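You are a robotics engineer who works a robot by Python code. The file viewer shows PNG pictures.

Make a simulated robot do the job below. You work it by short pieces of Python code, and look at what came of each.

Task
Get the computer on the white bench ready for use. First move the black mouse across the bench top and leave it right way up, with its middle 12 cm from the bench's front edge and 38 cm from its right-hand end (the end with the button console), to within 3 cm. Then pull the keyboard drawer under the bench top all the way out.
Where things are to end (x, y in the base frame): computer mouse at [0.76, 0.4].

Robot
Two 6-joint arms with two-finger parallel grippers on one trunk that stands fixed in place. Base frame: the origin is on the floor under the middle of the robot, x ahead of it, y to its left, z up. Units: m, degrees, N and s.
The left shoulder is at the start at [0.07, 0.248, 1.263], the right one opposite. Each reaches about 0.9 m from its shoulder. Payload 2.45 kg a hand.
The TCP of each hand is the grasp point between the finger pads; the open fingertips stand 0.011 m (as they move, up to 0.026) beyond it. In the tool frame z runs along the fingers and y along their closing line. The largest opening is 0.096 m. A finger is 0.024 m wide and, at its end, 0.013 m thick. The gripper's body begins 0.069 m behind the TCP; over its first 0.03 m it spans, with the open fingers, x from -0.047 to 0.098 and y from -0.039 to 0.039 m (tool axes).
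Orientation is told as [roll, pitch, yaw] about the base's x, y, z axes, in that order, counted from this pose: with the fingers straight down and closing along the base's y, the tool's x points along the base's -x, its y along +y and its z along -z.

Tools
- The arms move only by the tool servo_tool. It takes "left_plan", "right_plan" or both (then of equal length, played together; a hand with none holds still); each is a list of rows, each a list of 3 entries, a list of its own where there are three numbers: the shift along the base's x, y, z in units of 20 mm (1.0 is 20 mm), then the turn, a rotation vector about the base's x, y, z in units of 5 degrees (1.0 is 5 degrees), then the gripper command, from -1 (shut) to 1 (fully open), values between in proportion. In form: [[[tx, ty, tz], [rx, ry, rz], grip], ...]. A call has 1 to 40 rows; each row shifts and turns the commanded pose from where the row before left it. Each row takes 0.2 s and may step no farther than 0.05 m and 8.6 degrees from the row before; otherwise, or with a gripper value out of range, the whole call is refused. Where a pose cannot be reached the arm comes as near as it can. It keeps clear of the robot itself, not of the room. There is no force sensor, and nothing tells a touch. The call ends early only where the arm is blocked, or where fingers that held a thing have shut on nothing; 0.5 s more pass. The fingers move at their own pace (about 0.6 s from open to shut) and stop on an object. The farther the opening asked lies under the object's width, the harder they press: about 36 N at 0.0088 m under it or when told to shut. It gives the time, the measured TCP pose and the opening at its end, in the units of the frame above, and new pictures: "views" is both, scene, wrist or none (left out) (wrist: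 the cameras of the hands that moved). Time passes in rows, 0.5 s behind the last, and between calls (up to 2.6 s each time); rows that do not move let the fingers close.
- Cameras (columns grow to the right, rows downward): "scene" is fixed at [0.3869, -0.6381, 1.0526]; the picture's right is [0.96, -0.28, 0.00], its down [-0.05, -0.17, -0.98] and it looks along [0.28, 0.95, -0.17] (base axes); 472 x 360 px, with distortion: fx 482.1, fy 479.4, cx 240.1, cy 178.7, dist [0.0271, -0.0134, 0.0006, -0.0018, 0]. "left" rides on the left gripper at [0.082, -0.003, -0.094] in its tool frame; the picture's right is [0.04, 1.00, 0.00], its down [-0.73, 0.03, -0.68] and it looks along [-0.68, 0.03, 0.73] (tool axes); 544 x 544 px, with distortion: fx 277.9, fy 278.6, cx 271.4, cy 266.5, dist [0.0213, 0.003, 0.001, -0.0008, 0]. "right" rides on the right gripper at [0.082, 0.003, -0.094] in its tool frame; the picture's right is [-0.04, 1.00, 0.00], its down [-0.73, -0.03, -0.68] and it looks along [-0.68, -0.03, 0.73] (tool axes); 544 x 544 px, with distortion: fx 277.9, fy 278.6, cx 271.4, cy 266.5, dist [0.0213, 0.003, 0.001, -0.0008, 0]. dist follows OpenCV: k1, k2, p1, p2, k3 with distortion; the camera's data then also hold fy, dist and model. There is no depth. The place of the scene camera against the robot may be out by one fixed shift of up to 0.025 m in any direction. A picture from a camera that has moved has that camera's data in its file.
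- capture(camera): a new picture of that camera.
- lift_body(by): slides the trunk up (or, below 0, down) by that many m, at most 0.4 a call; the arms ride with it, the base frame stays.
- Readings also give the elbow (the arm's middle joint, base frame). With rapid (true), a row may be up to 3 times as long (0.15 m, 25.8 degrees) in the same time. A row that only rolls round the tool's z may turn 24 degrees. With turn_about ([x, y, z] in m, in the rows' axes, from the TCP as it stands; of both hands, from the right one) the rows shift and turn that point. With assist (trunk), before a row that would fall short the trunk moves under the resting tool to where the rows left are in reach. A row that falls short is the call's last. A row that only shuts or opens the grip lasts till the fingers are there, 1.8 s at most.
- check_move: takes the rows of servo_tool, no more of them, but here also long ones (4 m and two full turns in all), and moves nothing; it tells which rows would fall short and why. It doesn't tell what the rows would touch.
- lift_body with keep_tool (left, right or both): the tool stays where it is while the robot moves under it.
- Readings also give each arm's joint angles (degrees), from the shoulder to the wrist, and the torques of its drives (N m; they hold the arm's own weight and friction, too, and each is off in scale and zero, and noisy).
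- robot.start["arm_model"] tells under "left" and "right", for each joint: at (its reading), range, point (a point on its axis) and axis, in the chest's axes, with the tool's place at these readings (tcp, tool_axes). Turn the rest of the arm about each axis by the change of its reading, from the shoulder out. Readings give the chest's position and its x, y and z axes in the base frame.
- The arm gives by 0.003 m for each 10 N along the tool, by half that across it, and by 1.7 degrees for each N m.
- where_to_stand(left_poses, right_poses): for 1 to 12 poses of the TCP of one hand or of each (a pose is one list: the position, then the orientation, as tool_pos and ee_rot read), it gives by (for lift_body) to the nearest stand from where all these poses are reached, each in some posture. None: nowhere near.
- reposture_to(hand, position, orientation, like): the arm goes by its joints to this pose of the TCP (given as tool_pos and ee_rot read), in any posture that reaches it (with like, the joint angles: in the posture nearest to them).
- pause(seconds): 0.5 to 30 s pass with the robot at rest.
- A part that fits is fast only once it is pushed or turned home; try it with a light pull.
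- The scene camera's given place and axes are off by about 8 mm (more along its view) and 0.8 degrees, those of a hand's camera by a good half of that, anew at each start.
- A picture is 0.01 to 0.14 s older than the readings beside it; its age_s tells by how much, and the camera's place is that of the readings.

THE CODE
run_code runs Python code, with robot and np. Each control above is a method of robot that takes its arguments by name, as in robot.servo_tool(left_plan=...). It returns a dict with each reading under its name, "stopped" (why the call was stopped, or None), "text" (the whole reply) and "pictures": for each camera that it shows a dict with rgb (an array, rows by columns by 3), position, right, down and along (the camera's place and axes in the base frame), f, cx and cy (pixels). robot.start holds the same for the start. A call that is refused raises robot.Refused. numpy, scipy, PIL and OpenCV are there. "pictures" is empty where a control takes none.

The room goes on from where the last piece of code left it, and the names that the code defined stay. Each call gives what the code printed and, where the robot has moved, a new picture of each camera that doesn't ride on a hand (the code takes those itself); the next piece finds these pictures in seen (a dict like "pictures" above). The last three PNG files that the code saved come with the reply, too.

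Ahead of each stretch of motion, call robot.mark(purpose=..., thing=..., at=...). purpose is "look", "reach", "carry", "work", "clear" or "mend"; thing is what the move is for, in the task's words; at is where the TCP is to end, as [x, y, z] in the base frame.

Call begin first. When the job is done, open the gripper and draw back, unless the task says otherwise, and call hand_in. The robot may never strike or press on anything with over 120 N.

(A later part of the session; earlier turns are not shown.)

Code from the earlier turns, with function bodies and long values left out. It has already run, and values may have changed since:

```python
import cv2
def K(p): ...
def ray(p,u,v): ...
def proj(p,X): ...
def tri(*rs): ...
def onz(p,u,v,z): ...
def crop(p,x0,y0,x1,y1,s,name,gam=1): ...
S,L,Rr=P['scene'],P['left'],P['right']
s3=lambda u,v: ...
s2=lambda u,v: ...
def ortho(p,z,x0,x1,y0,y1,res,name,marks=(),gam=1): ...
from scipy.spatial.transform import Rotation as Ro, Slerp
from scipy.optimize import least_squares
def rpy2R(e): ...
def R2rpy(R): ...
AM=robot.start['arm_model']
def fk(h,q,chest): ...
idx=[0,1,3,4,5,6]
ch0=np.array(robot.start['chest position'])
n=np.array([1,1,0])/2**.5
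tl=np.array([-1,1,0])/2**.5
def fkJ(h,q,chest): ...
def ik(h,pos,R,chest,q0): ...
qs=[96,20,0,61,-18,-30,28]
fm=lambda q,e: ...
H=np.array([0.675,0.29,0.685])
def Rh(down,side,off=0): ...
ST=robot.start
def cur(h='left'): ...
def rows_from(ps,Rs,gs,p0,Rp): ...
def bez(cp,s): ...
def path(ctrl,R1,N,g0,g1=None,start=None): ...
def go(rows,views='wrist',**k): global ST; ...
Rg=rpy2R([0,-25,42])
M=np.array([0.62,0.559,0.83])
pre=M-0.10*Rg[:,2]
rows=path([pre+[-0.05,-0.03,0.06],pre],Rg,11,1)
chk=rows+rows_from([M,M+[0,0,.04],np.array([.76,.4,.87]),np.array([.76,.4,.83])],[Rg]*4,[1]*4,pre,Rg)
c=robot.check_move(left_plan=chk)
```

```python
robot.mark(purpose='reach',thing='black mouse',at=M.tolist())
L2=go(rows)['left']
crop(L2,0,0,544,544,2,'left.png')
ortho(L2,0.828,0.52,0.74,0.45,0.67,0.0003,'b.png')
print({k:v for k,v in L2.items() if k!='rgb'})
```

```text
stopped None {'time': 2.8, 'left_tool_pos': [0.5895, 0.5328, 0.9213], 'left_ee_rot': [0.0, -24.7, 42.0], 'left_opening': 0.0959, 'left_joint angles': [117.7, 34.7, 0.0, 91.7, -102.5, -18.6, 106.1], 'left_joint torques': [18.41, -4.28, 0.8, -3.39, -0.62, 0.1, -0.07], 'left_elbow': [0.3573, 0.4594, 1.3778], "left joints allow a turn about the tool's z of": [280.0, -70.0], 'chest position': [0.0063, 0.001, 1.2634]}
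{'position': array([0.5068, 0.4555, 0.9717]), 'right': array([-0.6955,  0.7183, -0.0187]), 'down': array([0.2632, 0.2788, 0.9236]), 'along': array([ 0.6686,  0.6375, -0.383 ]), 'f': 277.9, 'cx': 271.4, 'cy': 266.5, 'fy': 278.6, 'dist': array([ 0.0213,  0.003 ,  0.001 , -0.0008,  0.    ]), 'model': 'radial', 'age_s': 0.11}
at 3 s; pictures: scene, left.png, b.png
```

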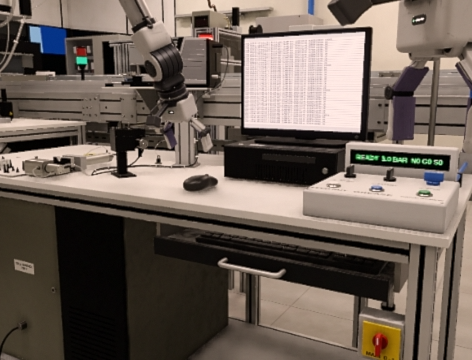

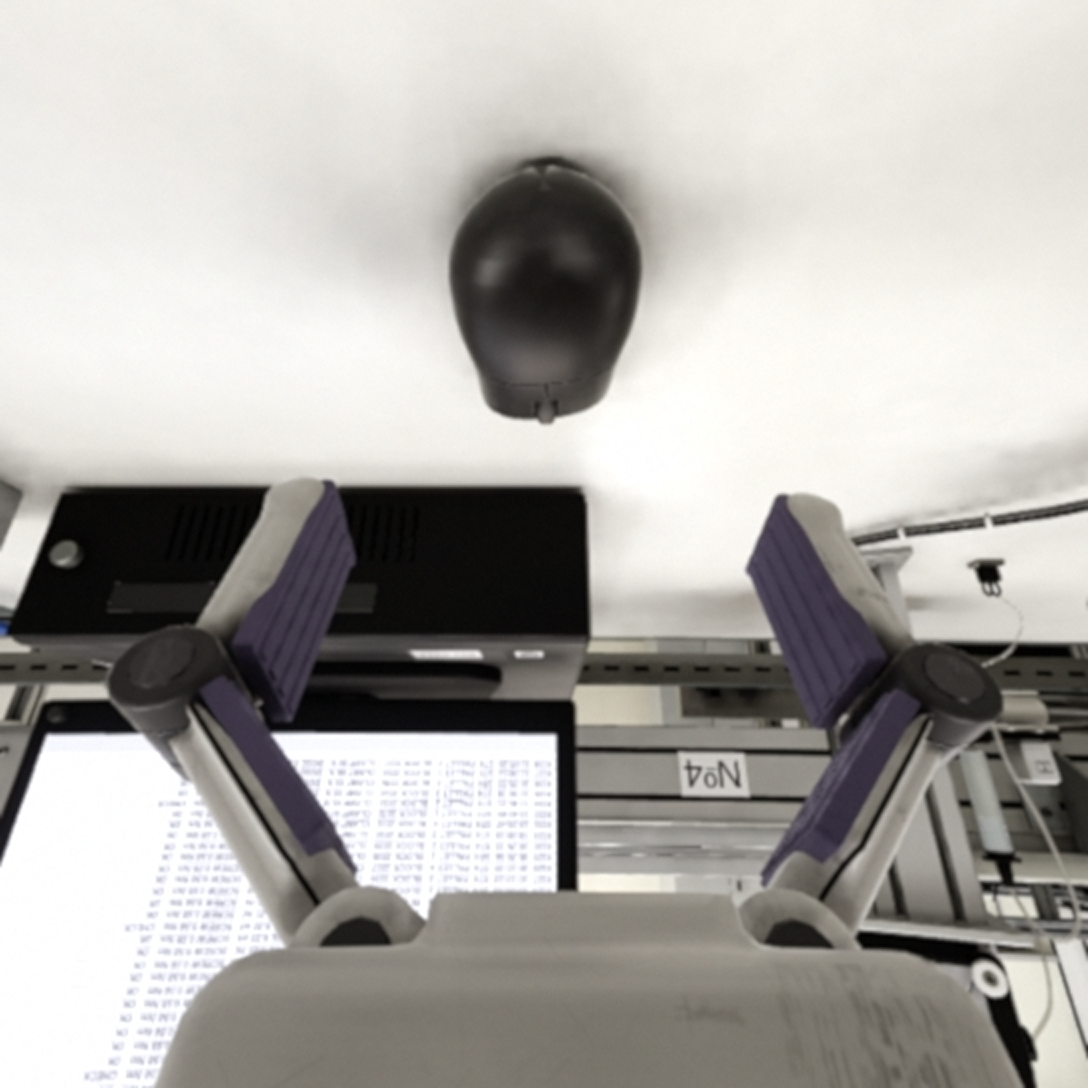

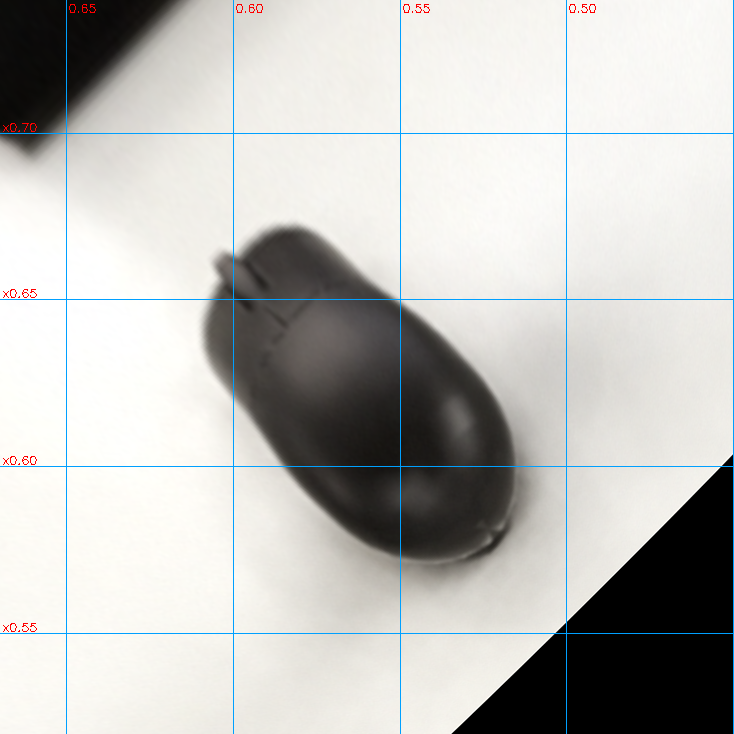

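```python
crop(L,230,240,430,440,5,'a.png',.6)
crop(L2,0,170,320,370,4,'b.png',.6)
S2=seen['scene']
crop(S2,150,100,360,200,6,'c.png',.6)
print('pc bl',tri(ray(L,*s2(740,619)),ray(L2,*s2(584,489))))
print('btn',tri(ray(L,*s2(505,762)),ray(L2,*s2(65,554))))
print('label',tri(ray(L,*s2(752,738)),ray(L2,*s2(529,654))))
print('label2',tri(ray(L,*s2(702,757)),ray(L2,*s2(447,654))))
print('wheel',tri(ray(L,*s2(645,587)),ray(L2,*s2(546,412))),tri(ray(L,*s2(645,587)),ray(L2,*s2(546,412)),ray(S,140+400/6-.5,150+150/6-.5)))
```

```text
pc bl (array([0.7117, 0.6834, 0.8167]), [0.0018, 0.0018])
btn (array([0.9069, 0.4676, 0.8662]), [0.0008, 0.0008])
label (array([0.7543, 0.6808, 0.9115]), [0.0009, 0.0009])
label2 (array([0.7892, 0.6461, 0.9122]), [0.0011, 0.0011])
wheel (array([0.6357, 0.5778, 0.8497]), [0.0014, 0.0014]) (array([0.6471, 0.5828, 0.8427]), [0.0024, 0.0053, 0.0055])
at 3 s; pictures: a.png, b.png, c.png
```

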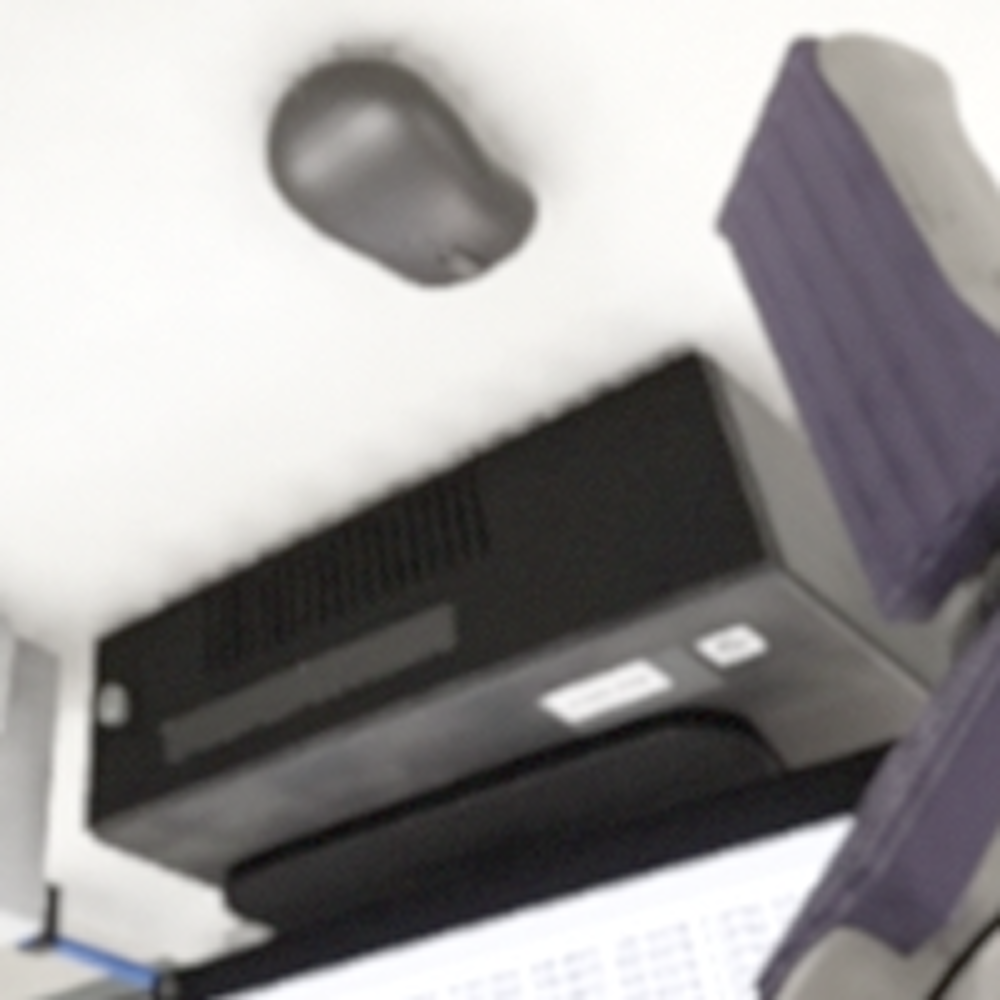

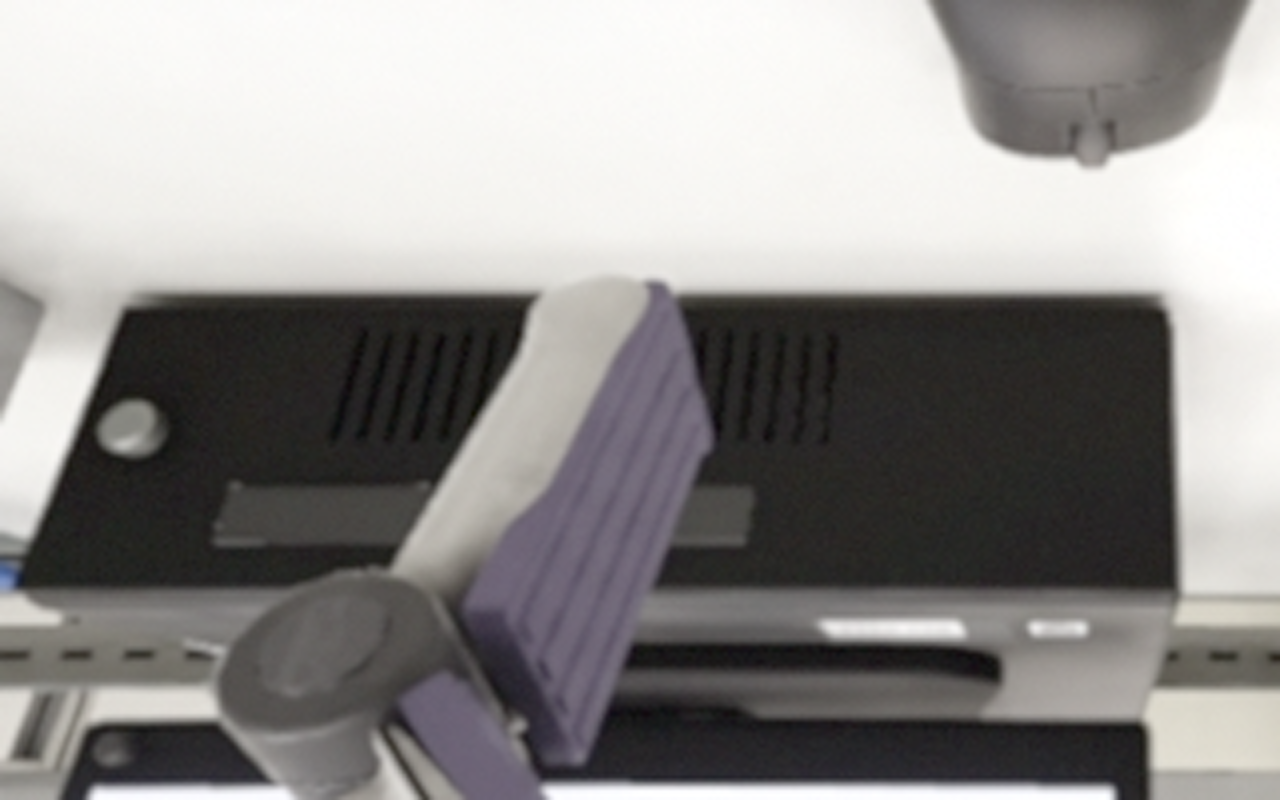

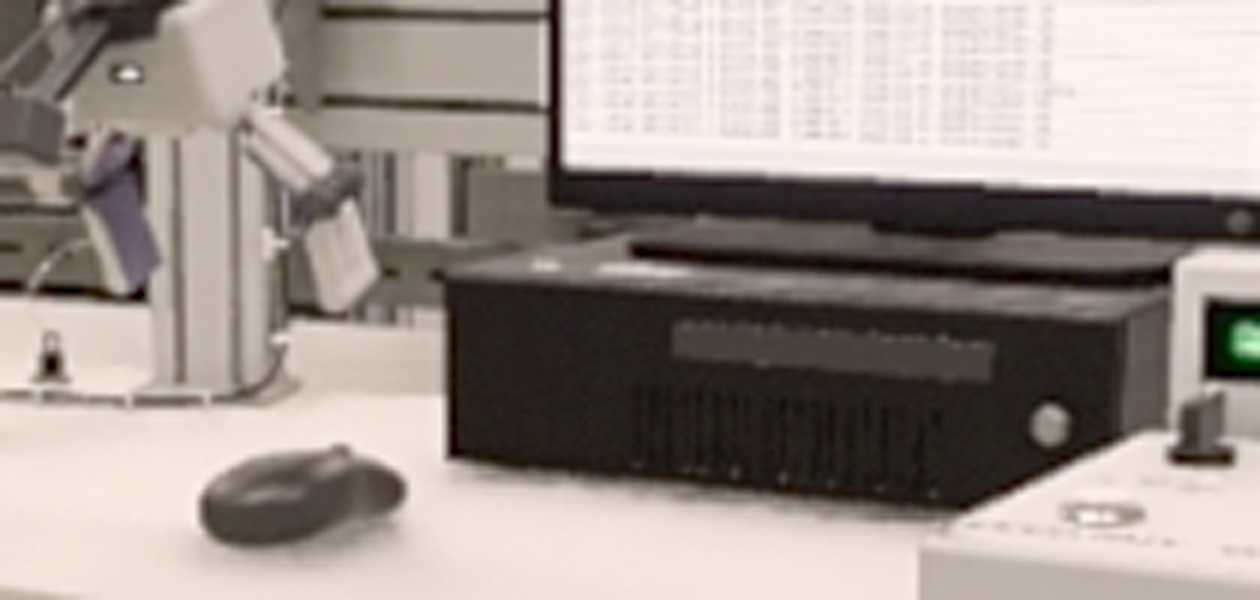

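```python
cc=lambda x0,y0,s:(lambda u,v:(x0+(u+.5)/s-.5,y0+(v+.5)/s-.5))
cA,cB,cC=cc(230,240,5),cc(0,170,4),cc(150,100,6)
cS,cL=cc(140,150,6),cc(150,140,5)
V={'S':(S,'s'),'L':(L,'l'),'L2':(L2,'l'),'R':(Rr,'r')}
OBS={
'pcbl':{'L':cA(697,349),'L2':cB(1168,310),'S':cC(448,459)},
'pctl':{'L':cA(772,558),'L2':cB(1175,592),'S':cC(445,280)},
'pctr':{'L':cA(88,826),'L2':cB(18,586),'S':cC(1122,322)},
'pcbr':{'L':cA(97,640),'L2':cB(125,309)},
'btn':{'L':cA(111,704),'L2':cB(127,428),'S':cC(1048,424)},
'dv1':{'L':cA(455,604),'L2':cB(754,486),'S':cC(673,357)},
'dv2':{'L':cA(458,644),'L2':cB(746,544),'S':cC(673,321)},
'dv3':{'L':cA(163,724),'L2':cB(230,485),'S':cC(992,381)},
'dv4':{'L':cA(166,764),'L2':cB(213,545),'S':cC(993,345)},
'lab':{'L':cA(731,646),'L2':cB(1058,628),'S':cC(545,265)},
'lab2':{'L':cA(606,692),'L2':cB(893,628),'S':cC(642,270)},
'wheel':{'L':cA(461,267),'L2':cB(1093,152),'S':cC(339,447)},
'wb':{'S':s3(1001,556),'L':s2(291,730)},
'hroot':{'S':cS(518,656),'L':cL(288,456)},
'dbl':{'S':cS(88,620),'L':cL(672,93)},
'gb':{'S':s3(1273,577),'R':s2(1078,660)},
'yel1':{'S':s3(1090,962),'R':s2(975,371)},
'yel2':{'S':s3(1203,989),'R':s2(900,418)},
}
pL0,RL0=np.array(robot.start['left_tool_pos']),rpy2R(robot.start['left_ee_rot'])
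pR0,RR0=np.array(robot.start['right_tool_pos']),rpy2R(robot.start['right_ee_rot'])
pL2,RL2=cur()
KN=[('L',pL0,RL0,(1,-.048,.011),s2(333,482),2),('L',pL0,RL0,(-1,-.048,.011),s2(356,557),2),('L',pL0,RL0,(1,.048,.011),s2(781,494),2),('L',pL0,RL0,(-1,.048,.011),s2(747,570),2),
('R',pR0,RR0,(1,-.048,.011),s2(342,462),2),('R',pR0,RR0,(-1,-.048,.011),s2(369,537),2),('R',pR0,RR0,(1,.048,.011),s2(765,450),2),('R',pR0,RR0,(-1,.048,.011),s2(742,526),2),
('S',pL2,RL2,(0,.048,.011),cC(150,277),1),('S',pL2,RL2,(0,-.058,.010),cC(355,295),1),('S',pR0,RR0,(0,.048,.011),s3(1210,420),2)]
def adj(p,d):
    B=np.stack([p['right'],p['down'],p['along']],1);B2=B@cv2.Rodrigues(np.array(d[3:],float))[0]
    q=dict(p);q['position']=p['position']+B@d[:3];q['right'],q['down'],q['along']=B2.T;return q
def BA():
    names=list(OBS)
    X0=np.array([tri(*[ray(V[v][0],*uv) for v,uv in OBS[k].items()])[0] for k in names])
    def res(x):
        D={'s':x[:6],'l':x[6:12],'r':x[12:18]};w=x[18];X=x[19:].reshape(-1,3)
        C={v:adj(p,D[c]) for v,(p,c) in V.items()};r=[]
        for k,Xk in zip(names,X):
            for v,uv in OBS[k].items(): r+=list((proj(C[v],Xk)[0]-uv)/0.8)
        for v,p,R,t,uv,sg in KN: r+=list((proj(C[v],p+R@np.array([t[0]*w,t[1],t[2]]))[0]-uv)/sg)
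        r+=list(x[:3]/.015)+list(x[3:6]/.014)+list(x[6:9]/.004)+list(x[9:12]/.008)+list(x[12:15]/.004)+list(x[15:18]/.008)+[(w-.0115)/.001]
        return np.array(r)
    s=least_squares(res,np.r_[np.zeros(18),.0115,X0.ravel()],loss='soft_l1',x_scale=.01)
    x=s.x;print('rms',np.sqrt(np.mean(s.fun**2)),np.abs(s.fun).max(),x[:19].round(4))
    X=dict(zip(names,x[19:].reshape(-1,3)))
    for k in X:print(k,X[k].round(4))
    return {'s':x[:6],'l':x[6:12],'r':x[12:18]},X
D,XP=BA()
Sa,La,L2a=adj(S,D['s']),adj(L,D['l']),adj(L2,D['l'])
for z in (0.805,0.81,0.815,0.82):
    print(z,[round(onz(La,*s2(*q),z)@n,4) for q in [(355,556),(700,262),(1028,0)]],[round(onz(Sa,*s3(*q),z)@n,4) for q in [(0,531),(420,590),(960,660),(1348,710)]],onz(Sa,*s3(1348,710),z))
print('mouse',tri(ray(Sa,*s3(601,549)),ray(La,*s2(620,548))))
ortho(L2a,0.83,0.52,0.74,0.45,0.67,0.0003,'b.png');ortho(La,0.83,0.52,0.74,0.45,0.67,0.0003,'a.png')
```

```text
rms 0.44916889096200074 2.538782367074233 [-0.0011  0.0033  0.0196 -0.006  -0.008  -0.0071 -0.005  -0.0102  0.0036
 -0.0064  0.0156  0.0001 -0.0012 -0.0014 -0.003  -0.0001 -0.0001 -0.0002
  0.0117]
pcbl [0.715  0.6883 0.8077]
pctl [0.7146 0.6892 0.8952]
pctr [0.9471 0.4619 0.8952]
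pcbr [0.943  0.4617 0.8105]
btn [0.9199 0.4705 0.8527]
dv1 [0.799  0.6015 0.8668]
dv2 [0.7979 0.6006 0.8839]
dv3 [0.905  0.4953 0.8674]
dv4 [0.9053 0.4958 0.8845]
lab [0.7631 0.6894 0.9001]
lab2 [0.7997 0.6538 0.9004]
wheel [0.6413 0.5816 0.8359]
wb [0.8394 0.2595 0.8588]
hroot [0.6413 0.3729 0.678 ]
dbl [0.4977 0.5163 0.6569]
gb [0.9547 0.1254 0.865 ]
yel1 [0.8578 0.1493 0.6115]
yel2 [0.9068 0.1003 0.6111]
0.805 [np.float64(0.6996), np.float64(0.6932), np.float64(0.6975)] [np.float64(0.6812), np.float64(0.6789), np.float64(0.6923), np.float64(0.7012)] [0.9485 0.0431 0.805 ]
0.81 [np.float64(0.6974), np.float64(0.6911), np.float64(0.6953)] [np.float64(0.6637), np.float64(0.6615), np.float64(0.6746), np.float64(0.6833)] [0.9369 0.0294 0.81  ]
0.815 [np.float64(0.6952), np.float64(0.689), np.float64(0.6932)] [np.float64(0.6462), np.float64(0.644), np.float64(0.6568), np.float64(0.6654)] [0.9254 0.0156 0.815 ]
0.82 [np.float64(0.693), np.float64(0.6869), np.float64(0.6911)] [np.float64(0.6287), np.float64(0.6266), np.float64(0.6392), np.float64(0.6475)] [0.9138 0.0019 0.82  ]
mouse (array([0.6198, 0.5609, 0.8166]), [0.0017, 0.0017])
at 3 s; pictures: b.png, a.png
```

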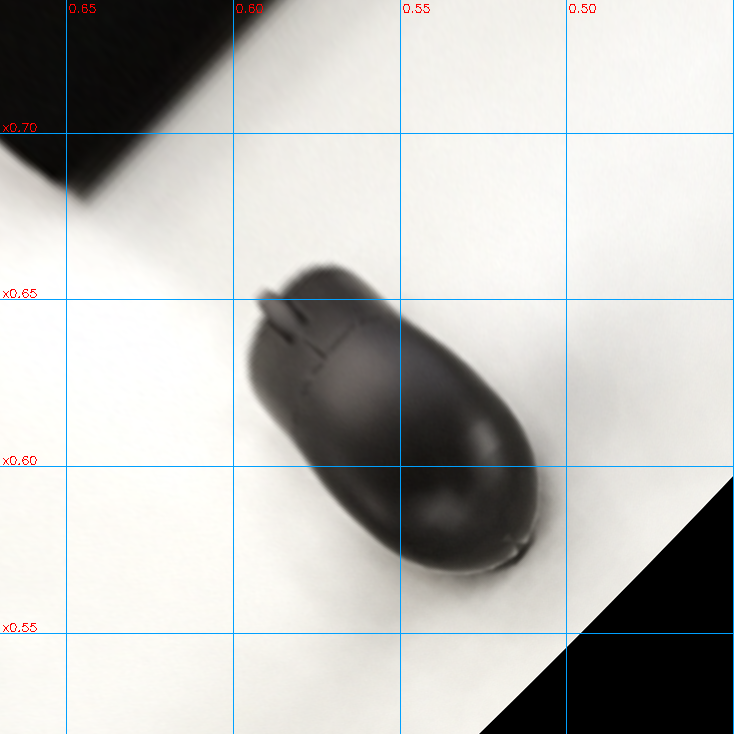

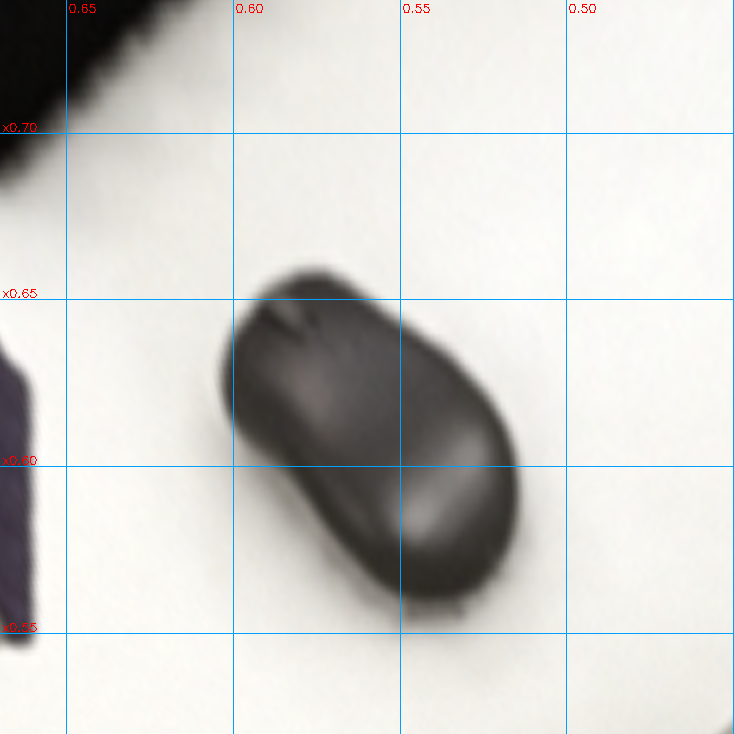

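```python
ortho(L2a,0.819,0.52,0.74,0.45,0.67,0.0003,'b.png',[(0.62,0.561)]);ortho(La,0.819,0.52,0.74,0.45,0.67,0.0003,'a.png',[(0.62,0.561)])
u=np.array([np.cos(np.radians(43)),np.sin(np.radians(43)),0]);w=np.array([-u[1],u[0],0])
def onplane(p,uv,X0,nn):
    o,d=ray(p,*uv);return o+d*((X0-o)@nn)/(d@nn)
C0=np.array([.62,.561,0])
for q in [(260,210),(468,188),(340,151),(310,246)]:
    X=onplane(Sa,cS(*q),C0,w);print(X.round(4),round((X-C0)@u,4))
for q in [(450,270),(641,270),(546,157)]:
    X=onz(L2a,*s2(*q),0.819 if q[1]>200 else .804);print(X,(X-C0)@u,(X-C0)@w)
```

```text
[0.5703 0.5147 0.824 ] -0.0679
[0.6797 0.6167 0.8096] 0.0816
[0.61   0.5516 0.8403] -0.0137
[0.5943 0.537  0.8034] -0.0351
[0.6247 0.5219 0.819 ] -0.02322877348083358 -0.03180132202560335
[0.582  0.5637 0.819 ] -0.02595004508935981 0.02789059267674667
[0.5859 0.5254 0.804 ] -0.04921830284343873 -0.002780047699511311
at 3 s; pictures: b.png, a.png
```

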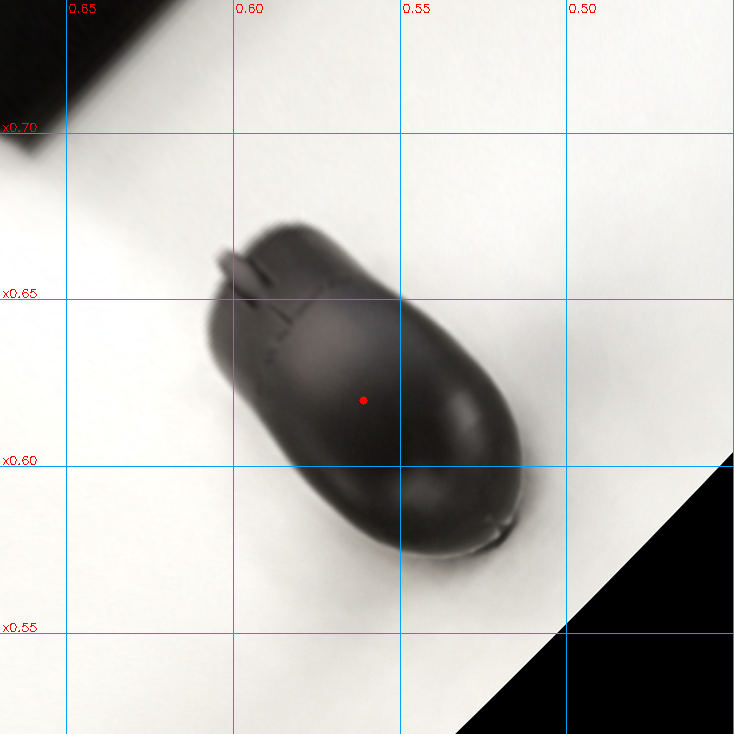

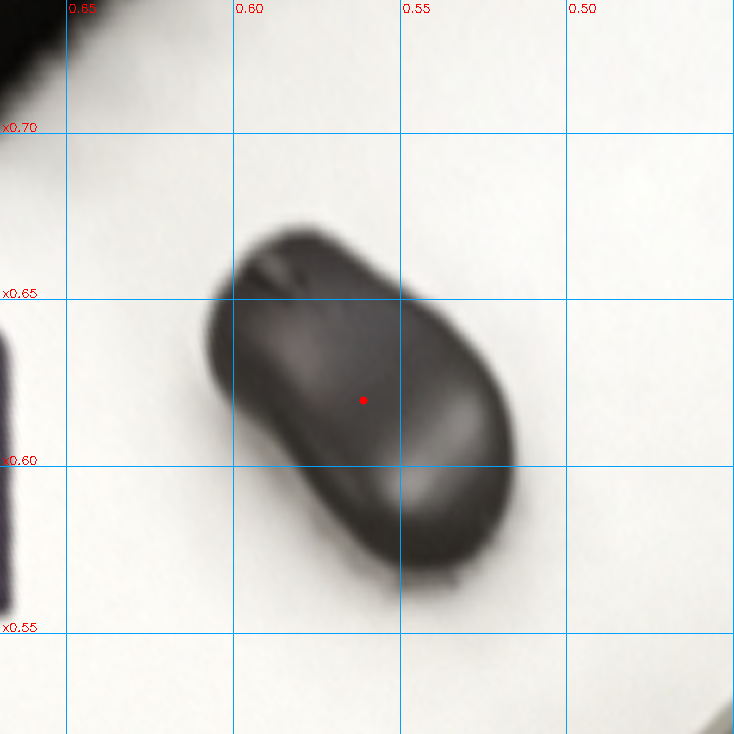

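```python
MC=np.array([0.622,0.560,0.831]);G=MC-0.013*u
Rg=rpy2R([0,-25,43])
robot.mark(purpose='reach',thing='black mouse',at=G.tolist())
L3=go(path([G],Rg,7,1))['left']
crop(L3,0,0,544,544,2,'left.png',.8)
crop(robot.capture(camera='scene')['pictures']['scene'],140,110,280,220,7,'c.png',.7)
```

```text
stopped None {'time': 4.7, 'left_tool_pos': [0.6126, 0.5521, 0.8297], 'left_ee_rot': [0.1, -25.2, 42.6], 'left_opening': 0.0959, 'left_joint angles': [100.5, 29.9, 0.0, 75.3, -97.0, -10.4, 106.9], 'left_joint torques': [20.63, -0.54, 1.07, -3.88, -0.61, 0.13, 0.01], 'left_elbow': [0.3972, 0.4384, 1.2887], "left joints allow a turn about the tool's z of": [280.0, -70.0], 'chest position': [0.0066, 0.001, 1.2634]}
at 5 s; pictures: scene, left.png, c.png
```

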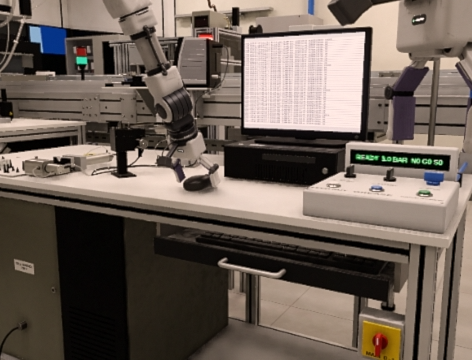

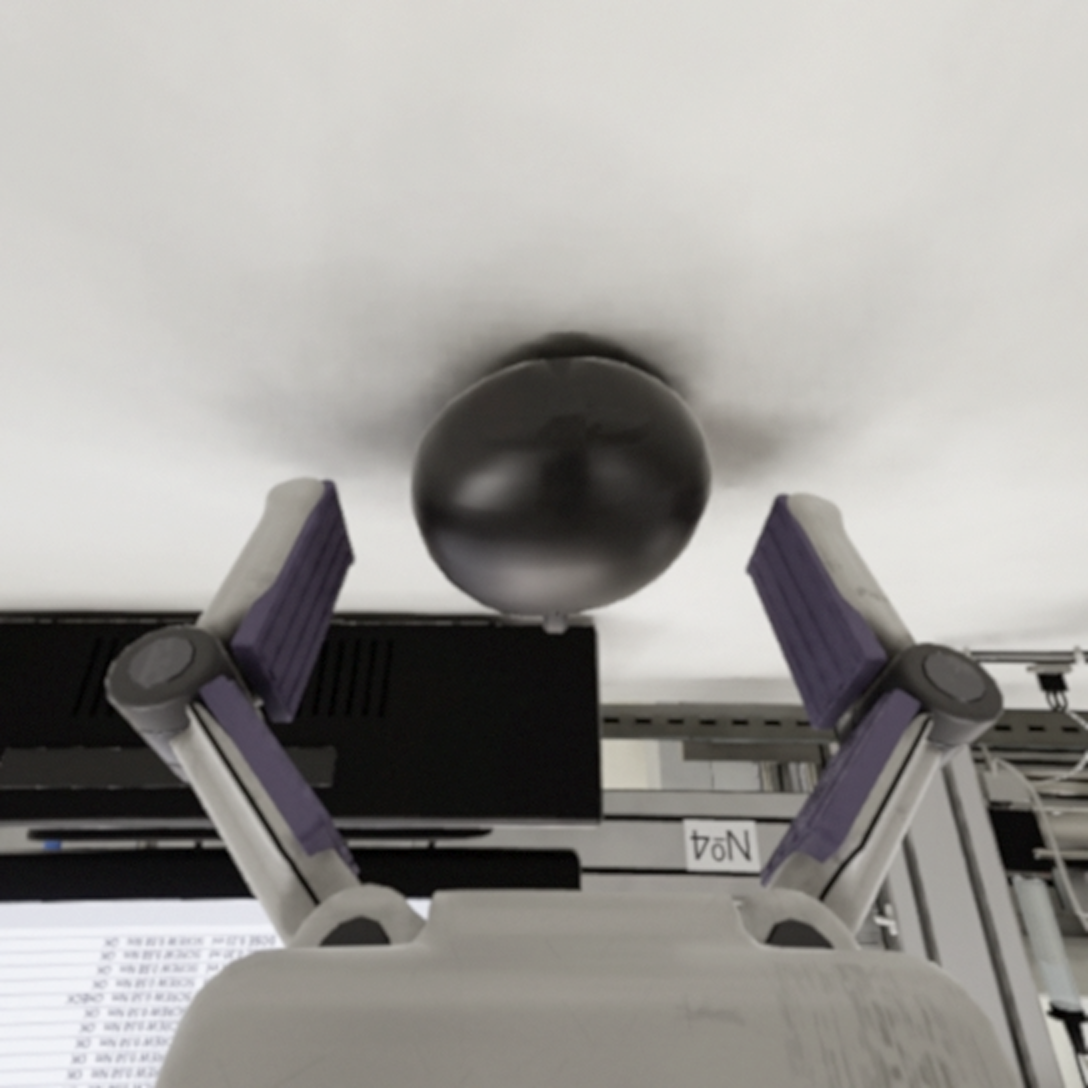

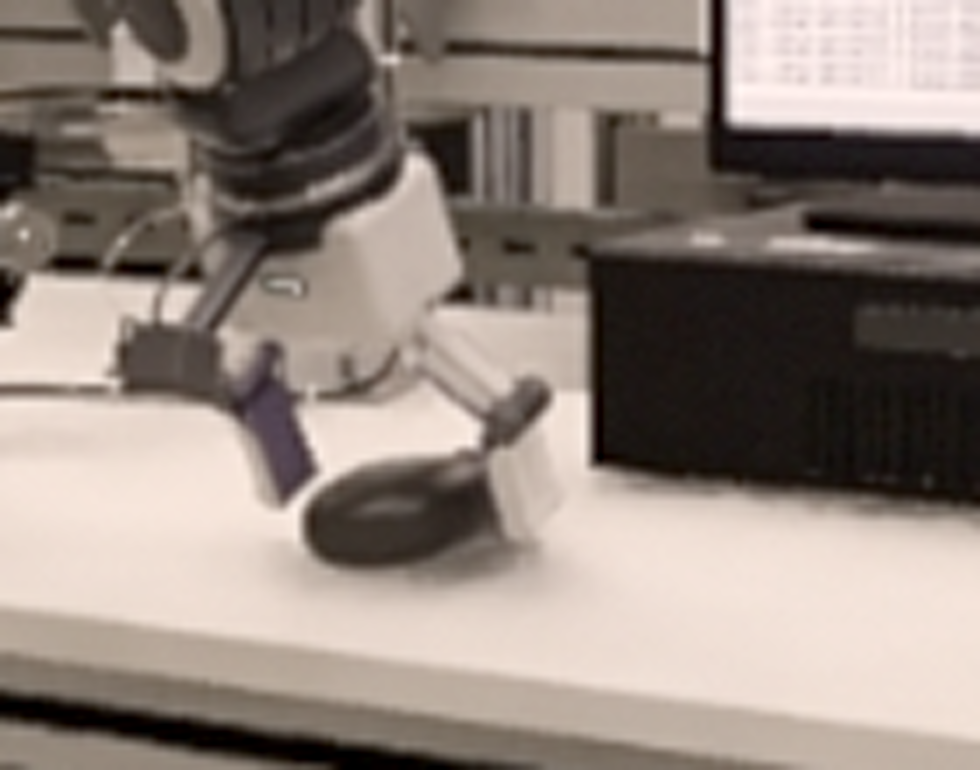

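```python
gm=0.08
Z=[0,0,0]
L4=go([[Z,Z,gm]])['left']
crop(L4,0,0,544,544,2,'left.png',.8)
crop(robot.capture(camera='scene')['pictures']['scene'],140,110,280,220,7,'c.png',.7)
```

```text
stopped None {'time': 5.7, 'left_tool_pos': [0.6122, 0.5504, 0.8303], 'left_ee_rot': [0.0, -24.9, 42.9], 'left_opening': 0.0628, 'left_joint angles': [100.6, 29.9, 0.0, 75.1, -94.5, -10.5, 104.7], 'left_joint torques': [19.86, -1.19, 0.84, -3.71, -0.61, 0.11, -0.02], 'left_elbow': [0.396, 0.4362, 1.2906], "left joints allow a turn about the tool's z of": [280.0, -70.0], 'chest position': [0.0065, 0.0009, 1.2634]}
at 6 s; pictures: scene, left.png, c.png
```

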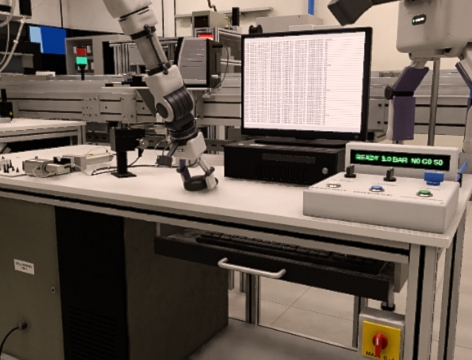

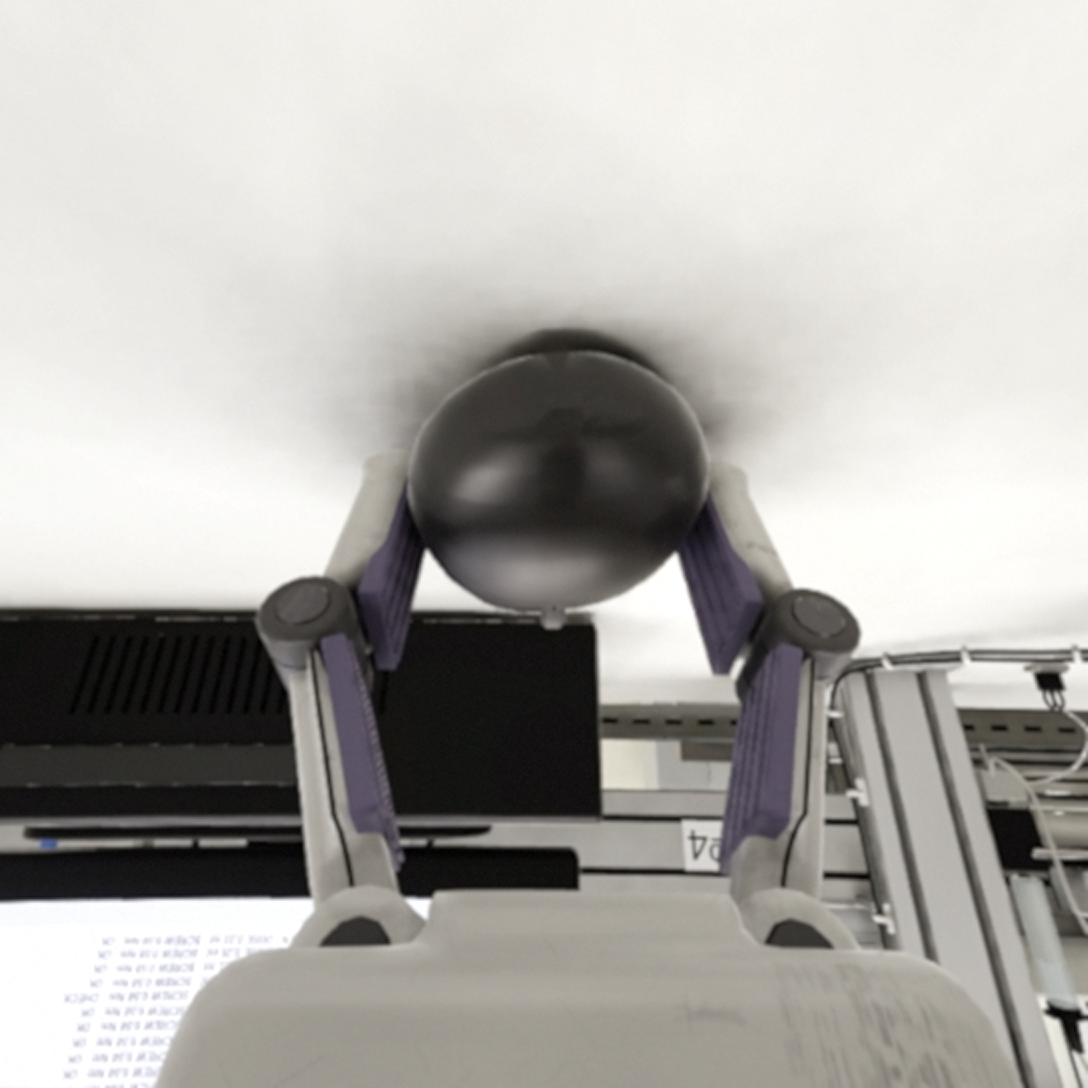

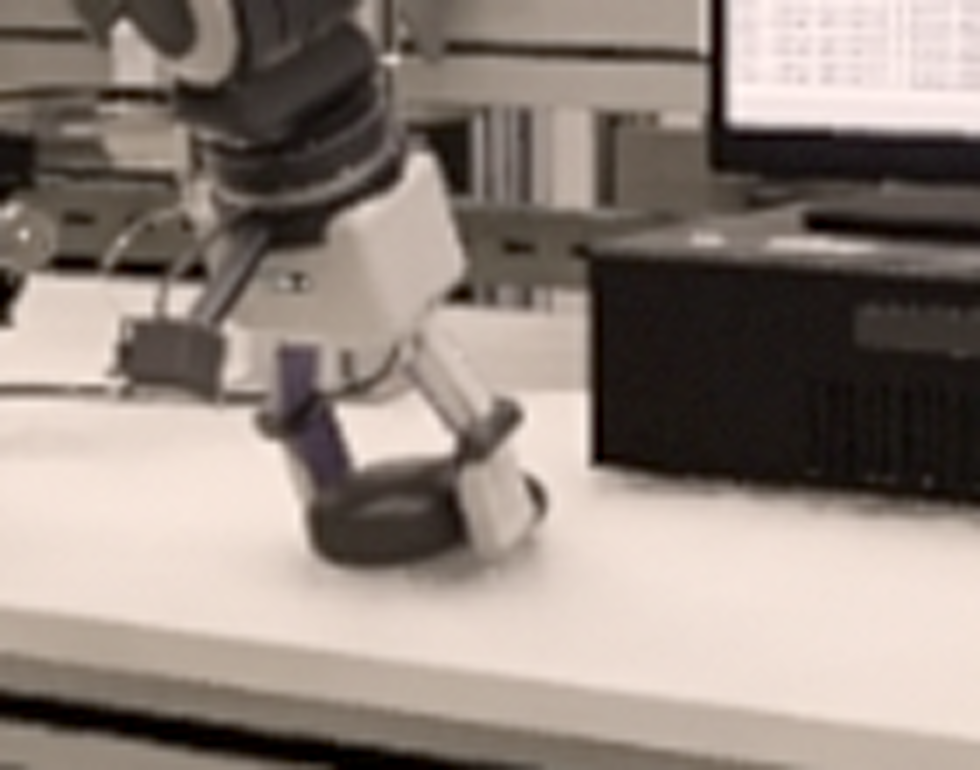

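```python
p0,_=cur()
T=np.array([0.761,0.398,p0[2]])-0.013*u
rows=path([p0+[0,0,.035],T+[0,0,.035],T],None,13,gm)
c=robot.check_move(left_plan=rows);print(c['text'])
if 'every row' in c['text']:
    robot.mark(purpose='carry',thing='black mouse',at=T.tolist())
    L5=go(rows)['left']
    crop(L5,0,0,544,544,2,'left.png',.8)
    crop(robot.capture(camera='scene')['pictures']['scene'],200,120,340,230,7,'c.png',.7)
```

```text
every row is in reach
stopped None {'time': 8.6, 'left_tool_pos': [0.7491, 0.3885, 0.8308], 'left_ee_rot': [0.0, -24.9, 42.9], 'left_opening': 0.0628, 'left_joint angles': [88.2, 7.4, 0.0, 43.3, -31.7, -27.6, 61.7], 'left_joint torques': [23.03, 0.72, 0.69, -5.37, -0.63, 0.45, -0.04], 'left_elbow': [0.4432, 0.2968, 1.2203], "left joints allow a turn about the tool's z of": [230.0, -110.0], 'chest position': [0.0061, 0.0003, 1.2627]}
at 9 s; pictures: scene, left.png, c.png
```

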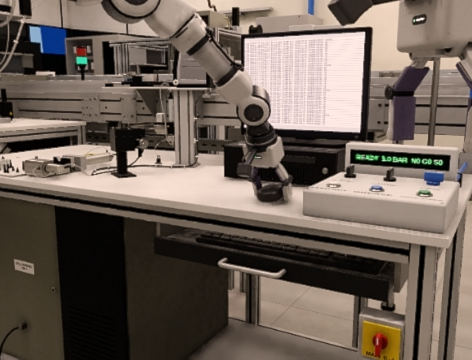

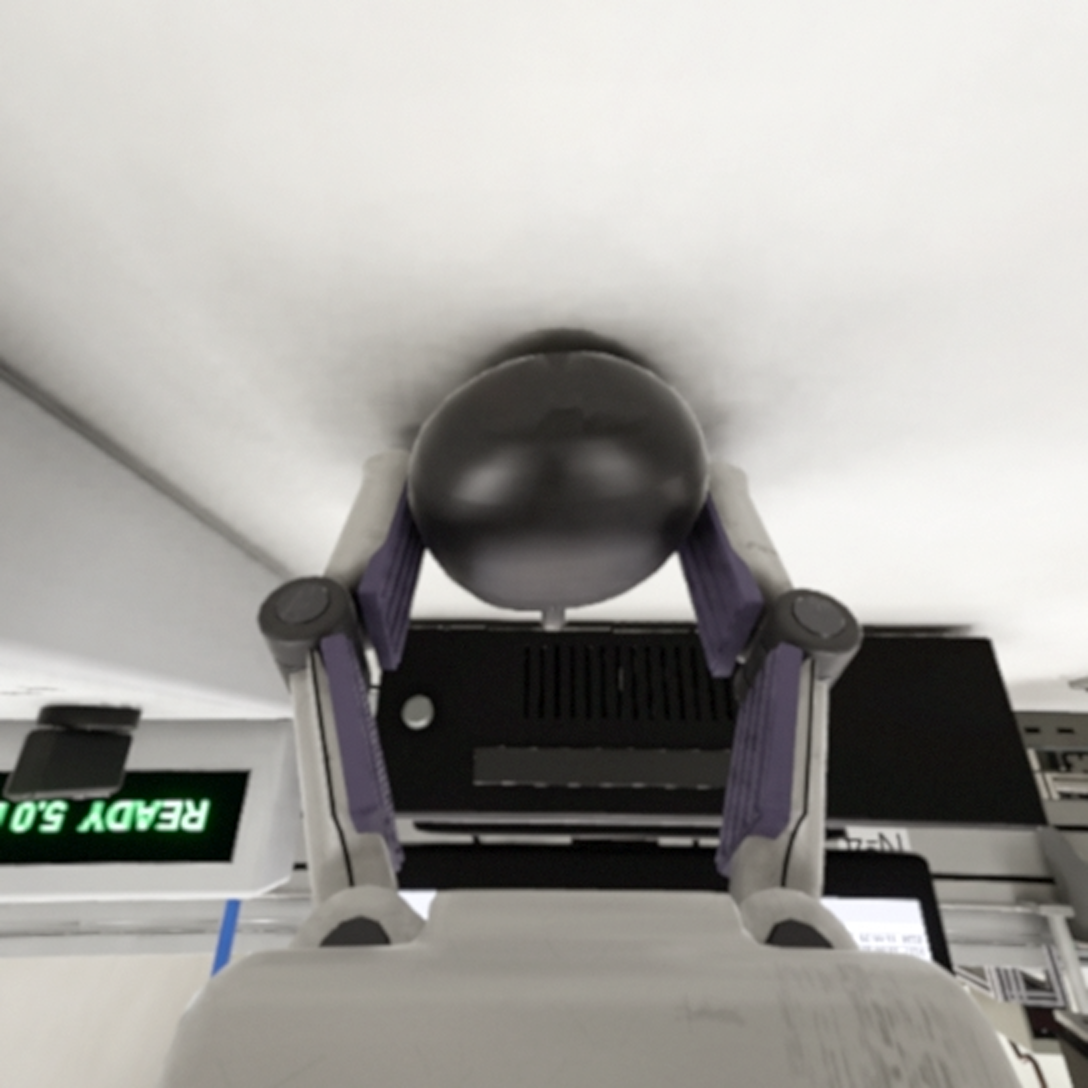

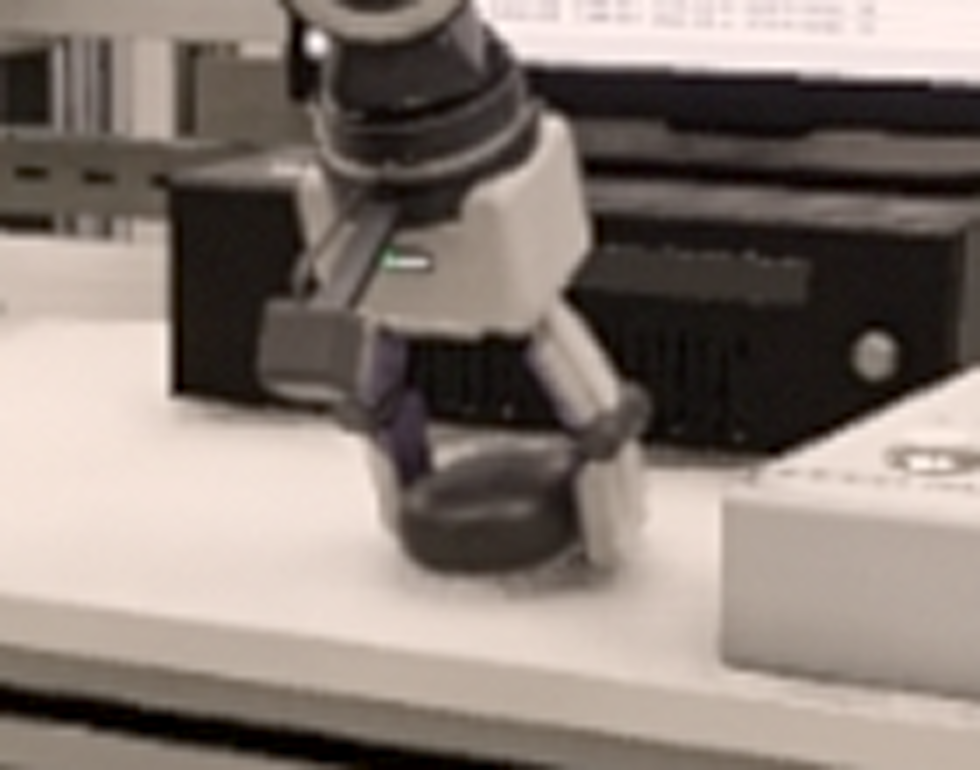

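```python
# bar as the intersection of two view planes
def plane(p,a,b):
    o,d1=ray(p,*a);_,d2=ray(p,*b);nn=np.cross(d1,d2);return o,nn/np.linalg.norm(nn)
oL,nL=plane(La,cL(100,517),cL(195,430))
for q in [(520,691),(660,722),(800,752)]:
    X=onplane(Sa,cS(*q),oL,nL);print('bar',X.round(4),(X@n).round(4),(X@tl).round(4))
for q in [(518,656),(866,724)]:
    X=onz(Sa,*cS(*q),0.678);print('root',X,X@n,X@tl)
for q in [(672,93),(400,335),(115,585)]:
    X=onz(La,*cL(*q),0.657);print('front bottom',X,X@n,X@tl)
H=0.686*n-0.262*tl+[0,0,0.678]
ch=np.array(ST['chest position'])
Rd=Rh(13,-1,30)
q=[58,-1,0,43,16,58,96]
for d in (0,.07,.15,.2,.25,.28,.3):
    q,e=ik('left',H-0.01*Rd[:,2]-n*d,Rd,ch,q);print(d,fm(q,e))
print(H,R2rpy(Rd))
crop(S,140,205,440,330,5,'c.png',.5)
```

```text
bar [0.6327 0.3352 0.6788] 0.6844 -0.2103
bar [0.6728 0.2953 0.6779] 0.6845 -0.2669
bar [0.7108 0.2572 0.6775] 0.6845 -0.3208
root [0.6414 0.373  0.678 ] 0.7172891188356337 -0.18978746007046932
root [0.7414 0.2747 0.678 ] 0.7184912003636509 -0.33000673477976167
front bottom [0.4974 0.5163 0.657 ] 0.7167941440888032 0.013364318164425733
front bottom [0.5967 0.4177 0.657 ] 0.7172891188356337 -0.12657211383239197
front bottom [0.7315 0.2828 0.657 ] 0.717218408157515 -0.3172788127184038
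0 [53, 0, 37, 16, 64, 92]
0.07 [56, -5, 52, 19, 76, 93]
0.15 [56, -11, 61, 24, 86, 93]
0.2 [55, -15, 64, 28, 90, 93]
0.25 [53, -19, 66, 32, 95, 93]
0.28 [51, -22, 66, 34, 97, 92]
0.3 [50, -24, 66, 35, 98, 92]
[0.67033723 0.29981328 0.678     ] [-78.69349879   6.45803863 105.63994759]
at 9 s; pictures: c.png
```

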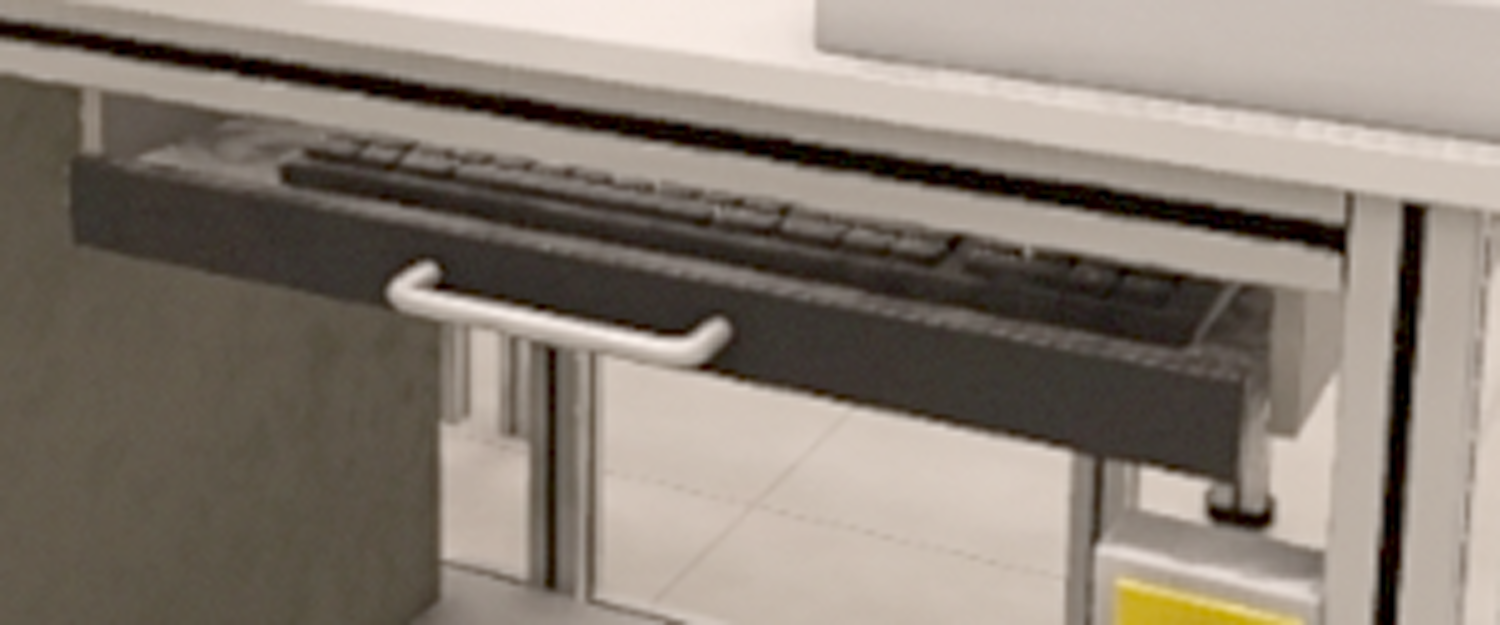

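```python
H=0.6845*n-0.26*tl+[0,0,0.678]
pA,RA=cur()
qA,_=ik('left',pA,RA,ch,ST['left_joint angles'])
qB,_=ik('left',pA-0.13*RA[:,2]-0.02*n,RA,ch,qA)
PE=H-0.075*Rd[:,2]
qE,_=ik('left',PE,Rd,ch,[58,-1,0,43,16,58,96])
qD,_=ik('left',PE-0.06*Rd[:,2]+[0,0,.05],Rd,ch,qE)
qC=0.5*(qB+qD)+np.array([6,-3,0,12,0,-8,0])
print(qA.round(),qB.round(),qC.round(),qD.round(),qE.round())
N=24;t=np.arange(1,N+1)/N
ss=np.linspace(0,1,400);FF=[fk('left',bez([qA,qB,qC,qD,qE],s),ch) for s in ss]
cost=np.r_[0,np.cumsum([np.hypot(np.linalg.norm(a[0]-b[0])/.04,np.degrees(Ro.from_matrix(a[1]@b[1].T).magnitude())/8) for a,b in zip(FF[:-1],FF[1:])])]
v=np.minimum(1,np.minimum(np.arange(1,N+1)/4,np.arange(N,0,-1)/5));sN=np.interp(np.cumsum(v)/v.sum(),cost/cost[-1],ss)
pts=np.array([[x,y,z] for x in(-.012,.012) for y in(-.06,.06) for z in(.026,-.04)]+[[x,y,z] for x in(-.047,.11) for y in(-.04,.04) for z in(-.069,-.13)]+[[x,y,-.22] for x in(-.05,.05) for y in(-.05,.05)])
def clear(X): return np.hypot(np.maximum(0,0.697-X@n),np.maximum(0,X[:,2]-0.803)).min()
ps=[];Rs=[]
for s in sN:
    q=bez([qA,qB,qC,qD,qE],s);p,R,J=fk('left',q,ch);ps.append(p);Rs.append(Ro.from_matrix(R).as_matrix())
    print(q[idx].round(),'n %.3f tl %.3f z %.3f clr %.3f'%(p@n,p@tl,p[2],clear(p+pts@R.T)))
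go_=0.8;gh=-0.25
gs=np.interp(np.arange(N),[6,18],[go_,gh])
rows=rows_from(ps,Rs,gs,pA,RA)
print(max(np.linalg.norm(r[0])*.02 for r in rows),max(np.linalg.norm(r[1])*5 for r in rows))
GH=H-0.009*Rd[:,2]
c=robot.check_move(left_plan=rows+rows_from([GH]+[GH-n*d for d in(.1,.2,.25,.28,.3)],[Rd]*6,[-1]*6,ps[-1],Rs[-1]));print(c['text'])
```

```text
[ 86.   7.   0.  40. -29. -29.  59.] [112.   4.   0.  78. -51. -22.  85.] [ 96.  -3.   0.  94. -16.  29.  93.] [ 69.  -4.   0.  87.  18.  96. 101.] [59. -2.  0. 61. 16. 81. 96.]
[ 88.   7.  43. -31. -28.  61.] n 0.801 tl -0.257 z 0.838 clr 0.006
[ 91.   7.  48. -33. -27.  64.] n 0.791 tl -0.261 z 0.849 clr 0.017
[ 95.   6.  55. -35. -23.  69.] n 0.772 tl -0.268 z 0.857 clr 0.022
[ 97.   5.  61. -35. -18.  73.] n 0.748 tl -0.276 z 0.855 clr 0.018
[ 98.   4.  66. -35. -13.  76.] n 0.725 tl -0.283 z 0.849 clr 0.008
[ 98.   3.  70. -33.  -8.  79.] n 0.704 tl -0.289 z 0.841 clr 0.000
[ 98.   2.  73. -31.  -2.  81.] n 0.684 tl -0.295 z 0.831 clr 0.000
[ 98.   2.  75. -29.   3.  83.] n 0.666 tl -0.300 z 0.821 clr 0.019
[ 97.   1.  78. -27.   9.  85.] n 0.649 tl -0.304 z 0.811 clr 0.022
[ 95.   1.  79. -24.  15.  87.] n 0.635 tl -0.308 z 0.801 clr 0.031
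[ 94.   0.  81. -21.  21.  88.] n 0.623 tl -0.311 z 0.791 clr 0.039
[ 92.  -1.  82. -17.  28.  90.] n 0.613 tl -0.311 z 0.781 clr 0.045
[ 90.  -1.  83. -14.  35.  91.] n 0.605 tl -0.310 z 0.772 clr 0.049
[ 87.  -1.  84. -10.  42.  93.] n 0.601 tl -0.307 z 0.763 clr 0.051
[85. -2. 84. -6. 48. 94.] n 0.598 tl -0.301 z 0.754 clr 0.051
[82. -2. 83. -3. 55. 95.] n 0.598 tl -0.293 z 0.747 clr 0.051
[79. -2. 82.  1. 62. 96.] n 0.598 tl -0.282 z 0.740 clr 0.049
[76. -3. 81.  5. 68. 96.] n 0.599 tl -0.270 z 0.733 clr 0.049
[72. -3. 79.  8. 73. 97.] n 0.600 tl -0.256 z 0.727 clr 0.048
[69. -3. 76. 11. 78. 97.] n 0.603 tl -0.241 z 0.720 clr 0.048
[65. -3. 72. 14. 81. 97.] n 0.605 tl -0.229 z 0.713 clr 0.047
[62. -2. 68. 15. 83. 97.] n 0.610 tl -0.222 z 0.705 clr 0.045
[60. -2. 63. 16. 82. 97.] n 0.617 tl -0.221 z 0.697 clr 0.039
[59. -2. 61. 16. 81. 96.] n 0.621 tl -0.222 z 0.693 clr 0.035
0.025966606184865456 6.123385426492092
left hand would fall short: row 8, 28, 29, 30 (row 8: the arm can't take that pose from this posture; short by 0.015 m and 3.0 degrees; no clear posture reaches the last pose from here; it does with the tool turned by [-2.0, -2.0, -15.0] degrees about the base axes; with assist the robot looks for a place from which the rows are in reach)
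at 9 s; pictures: scene
```

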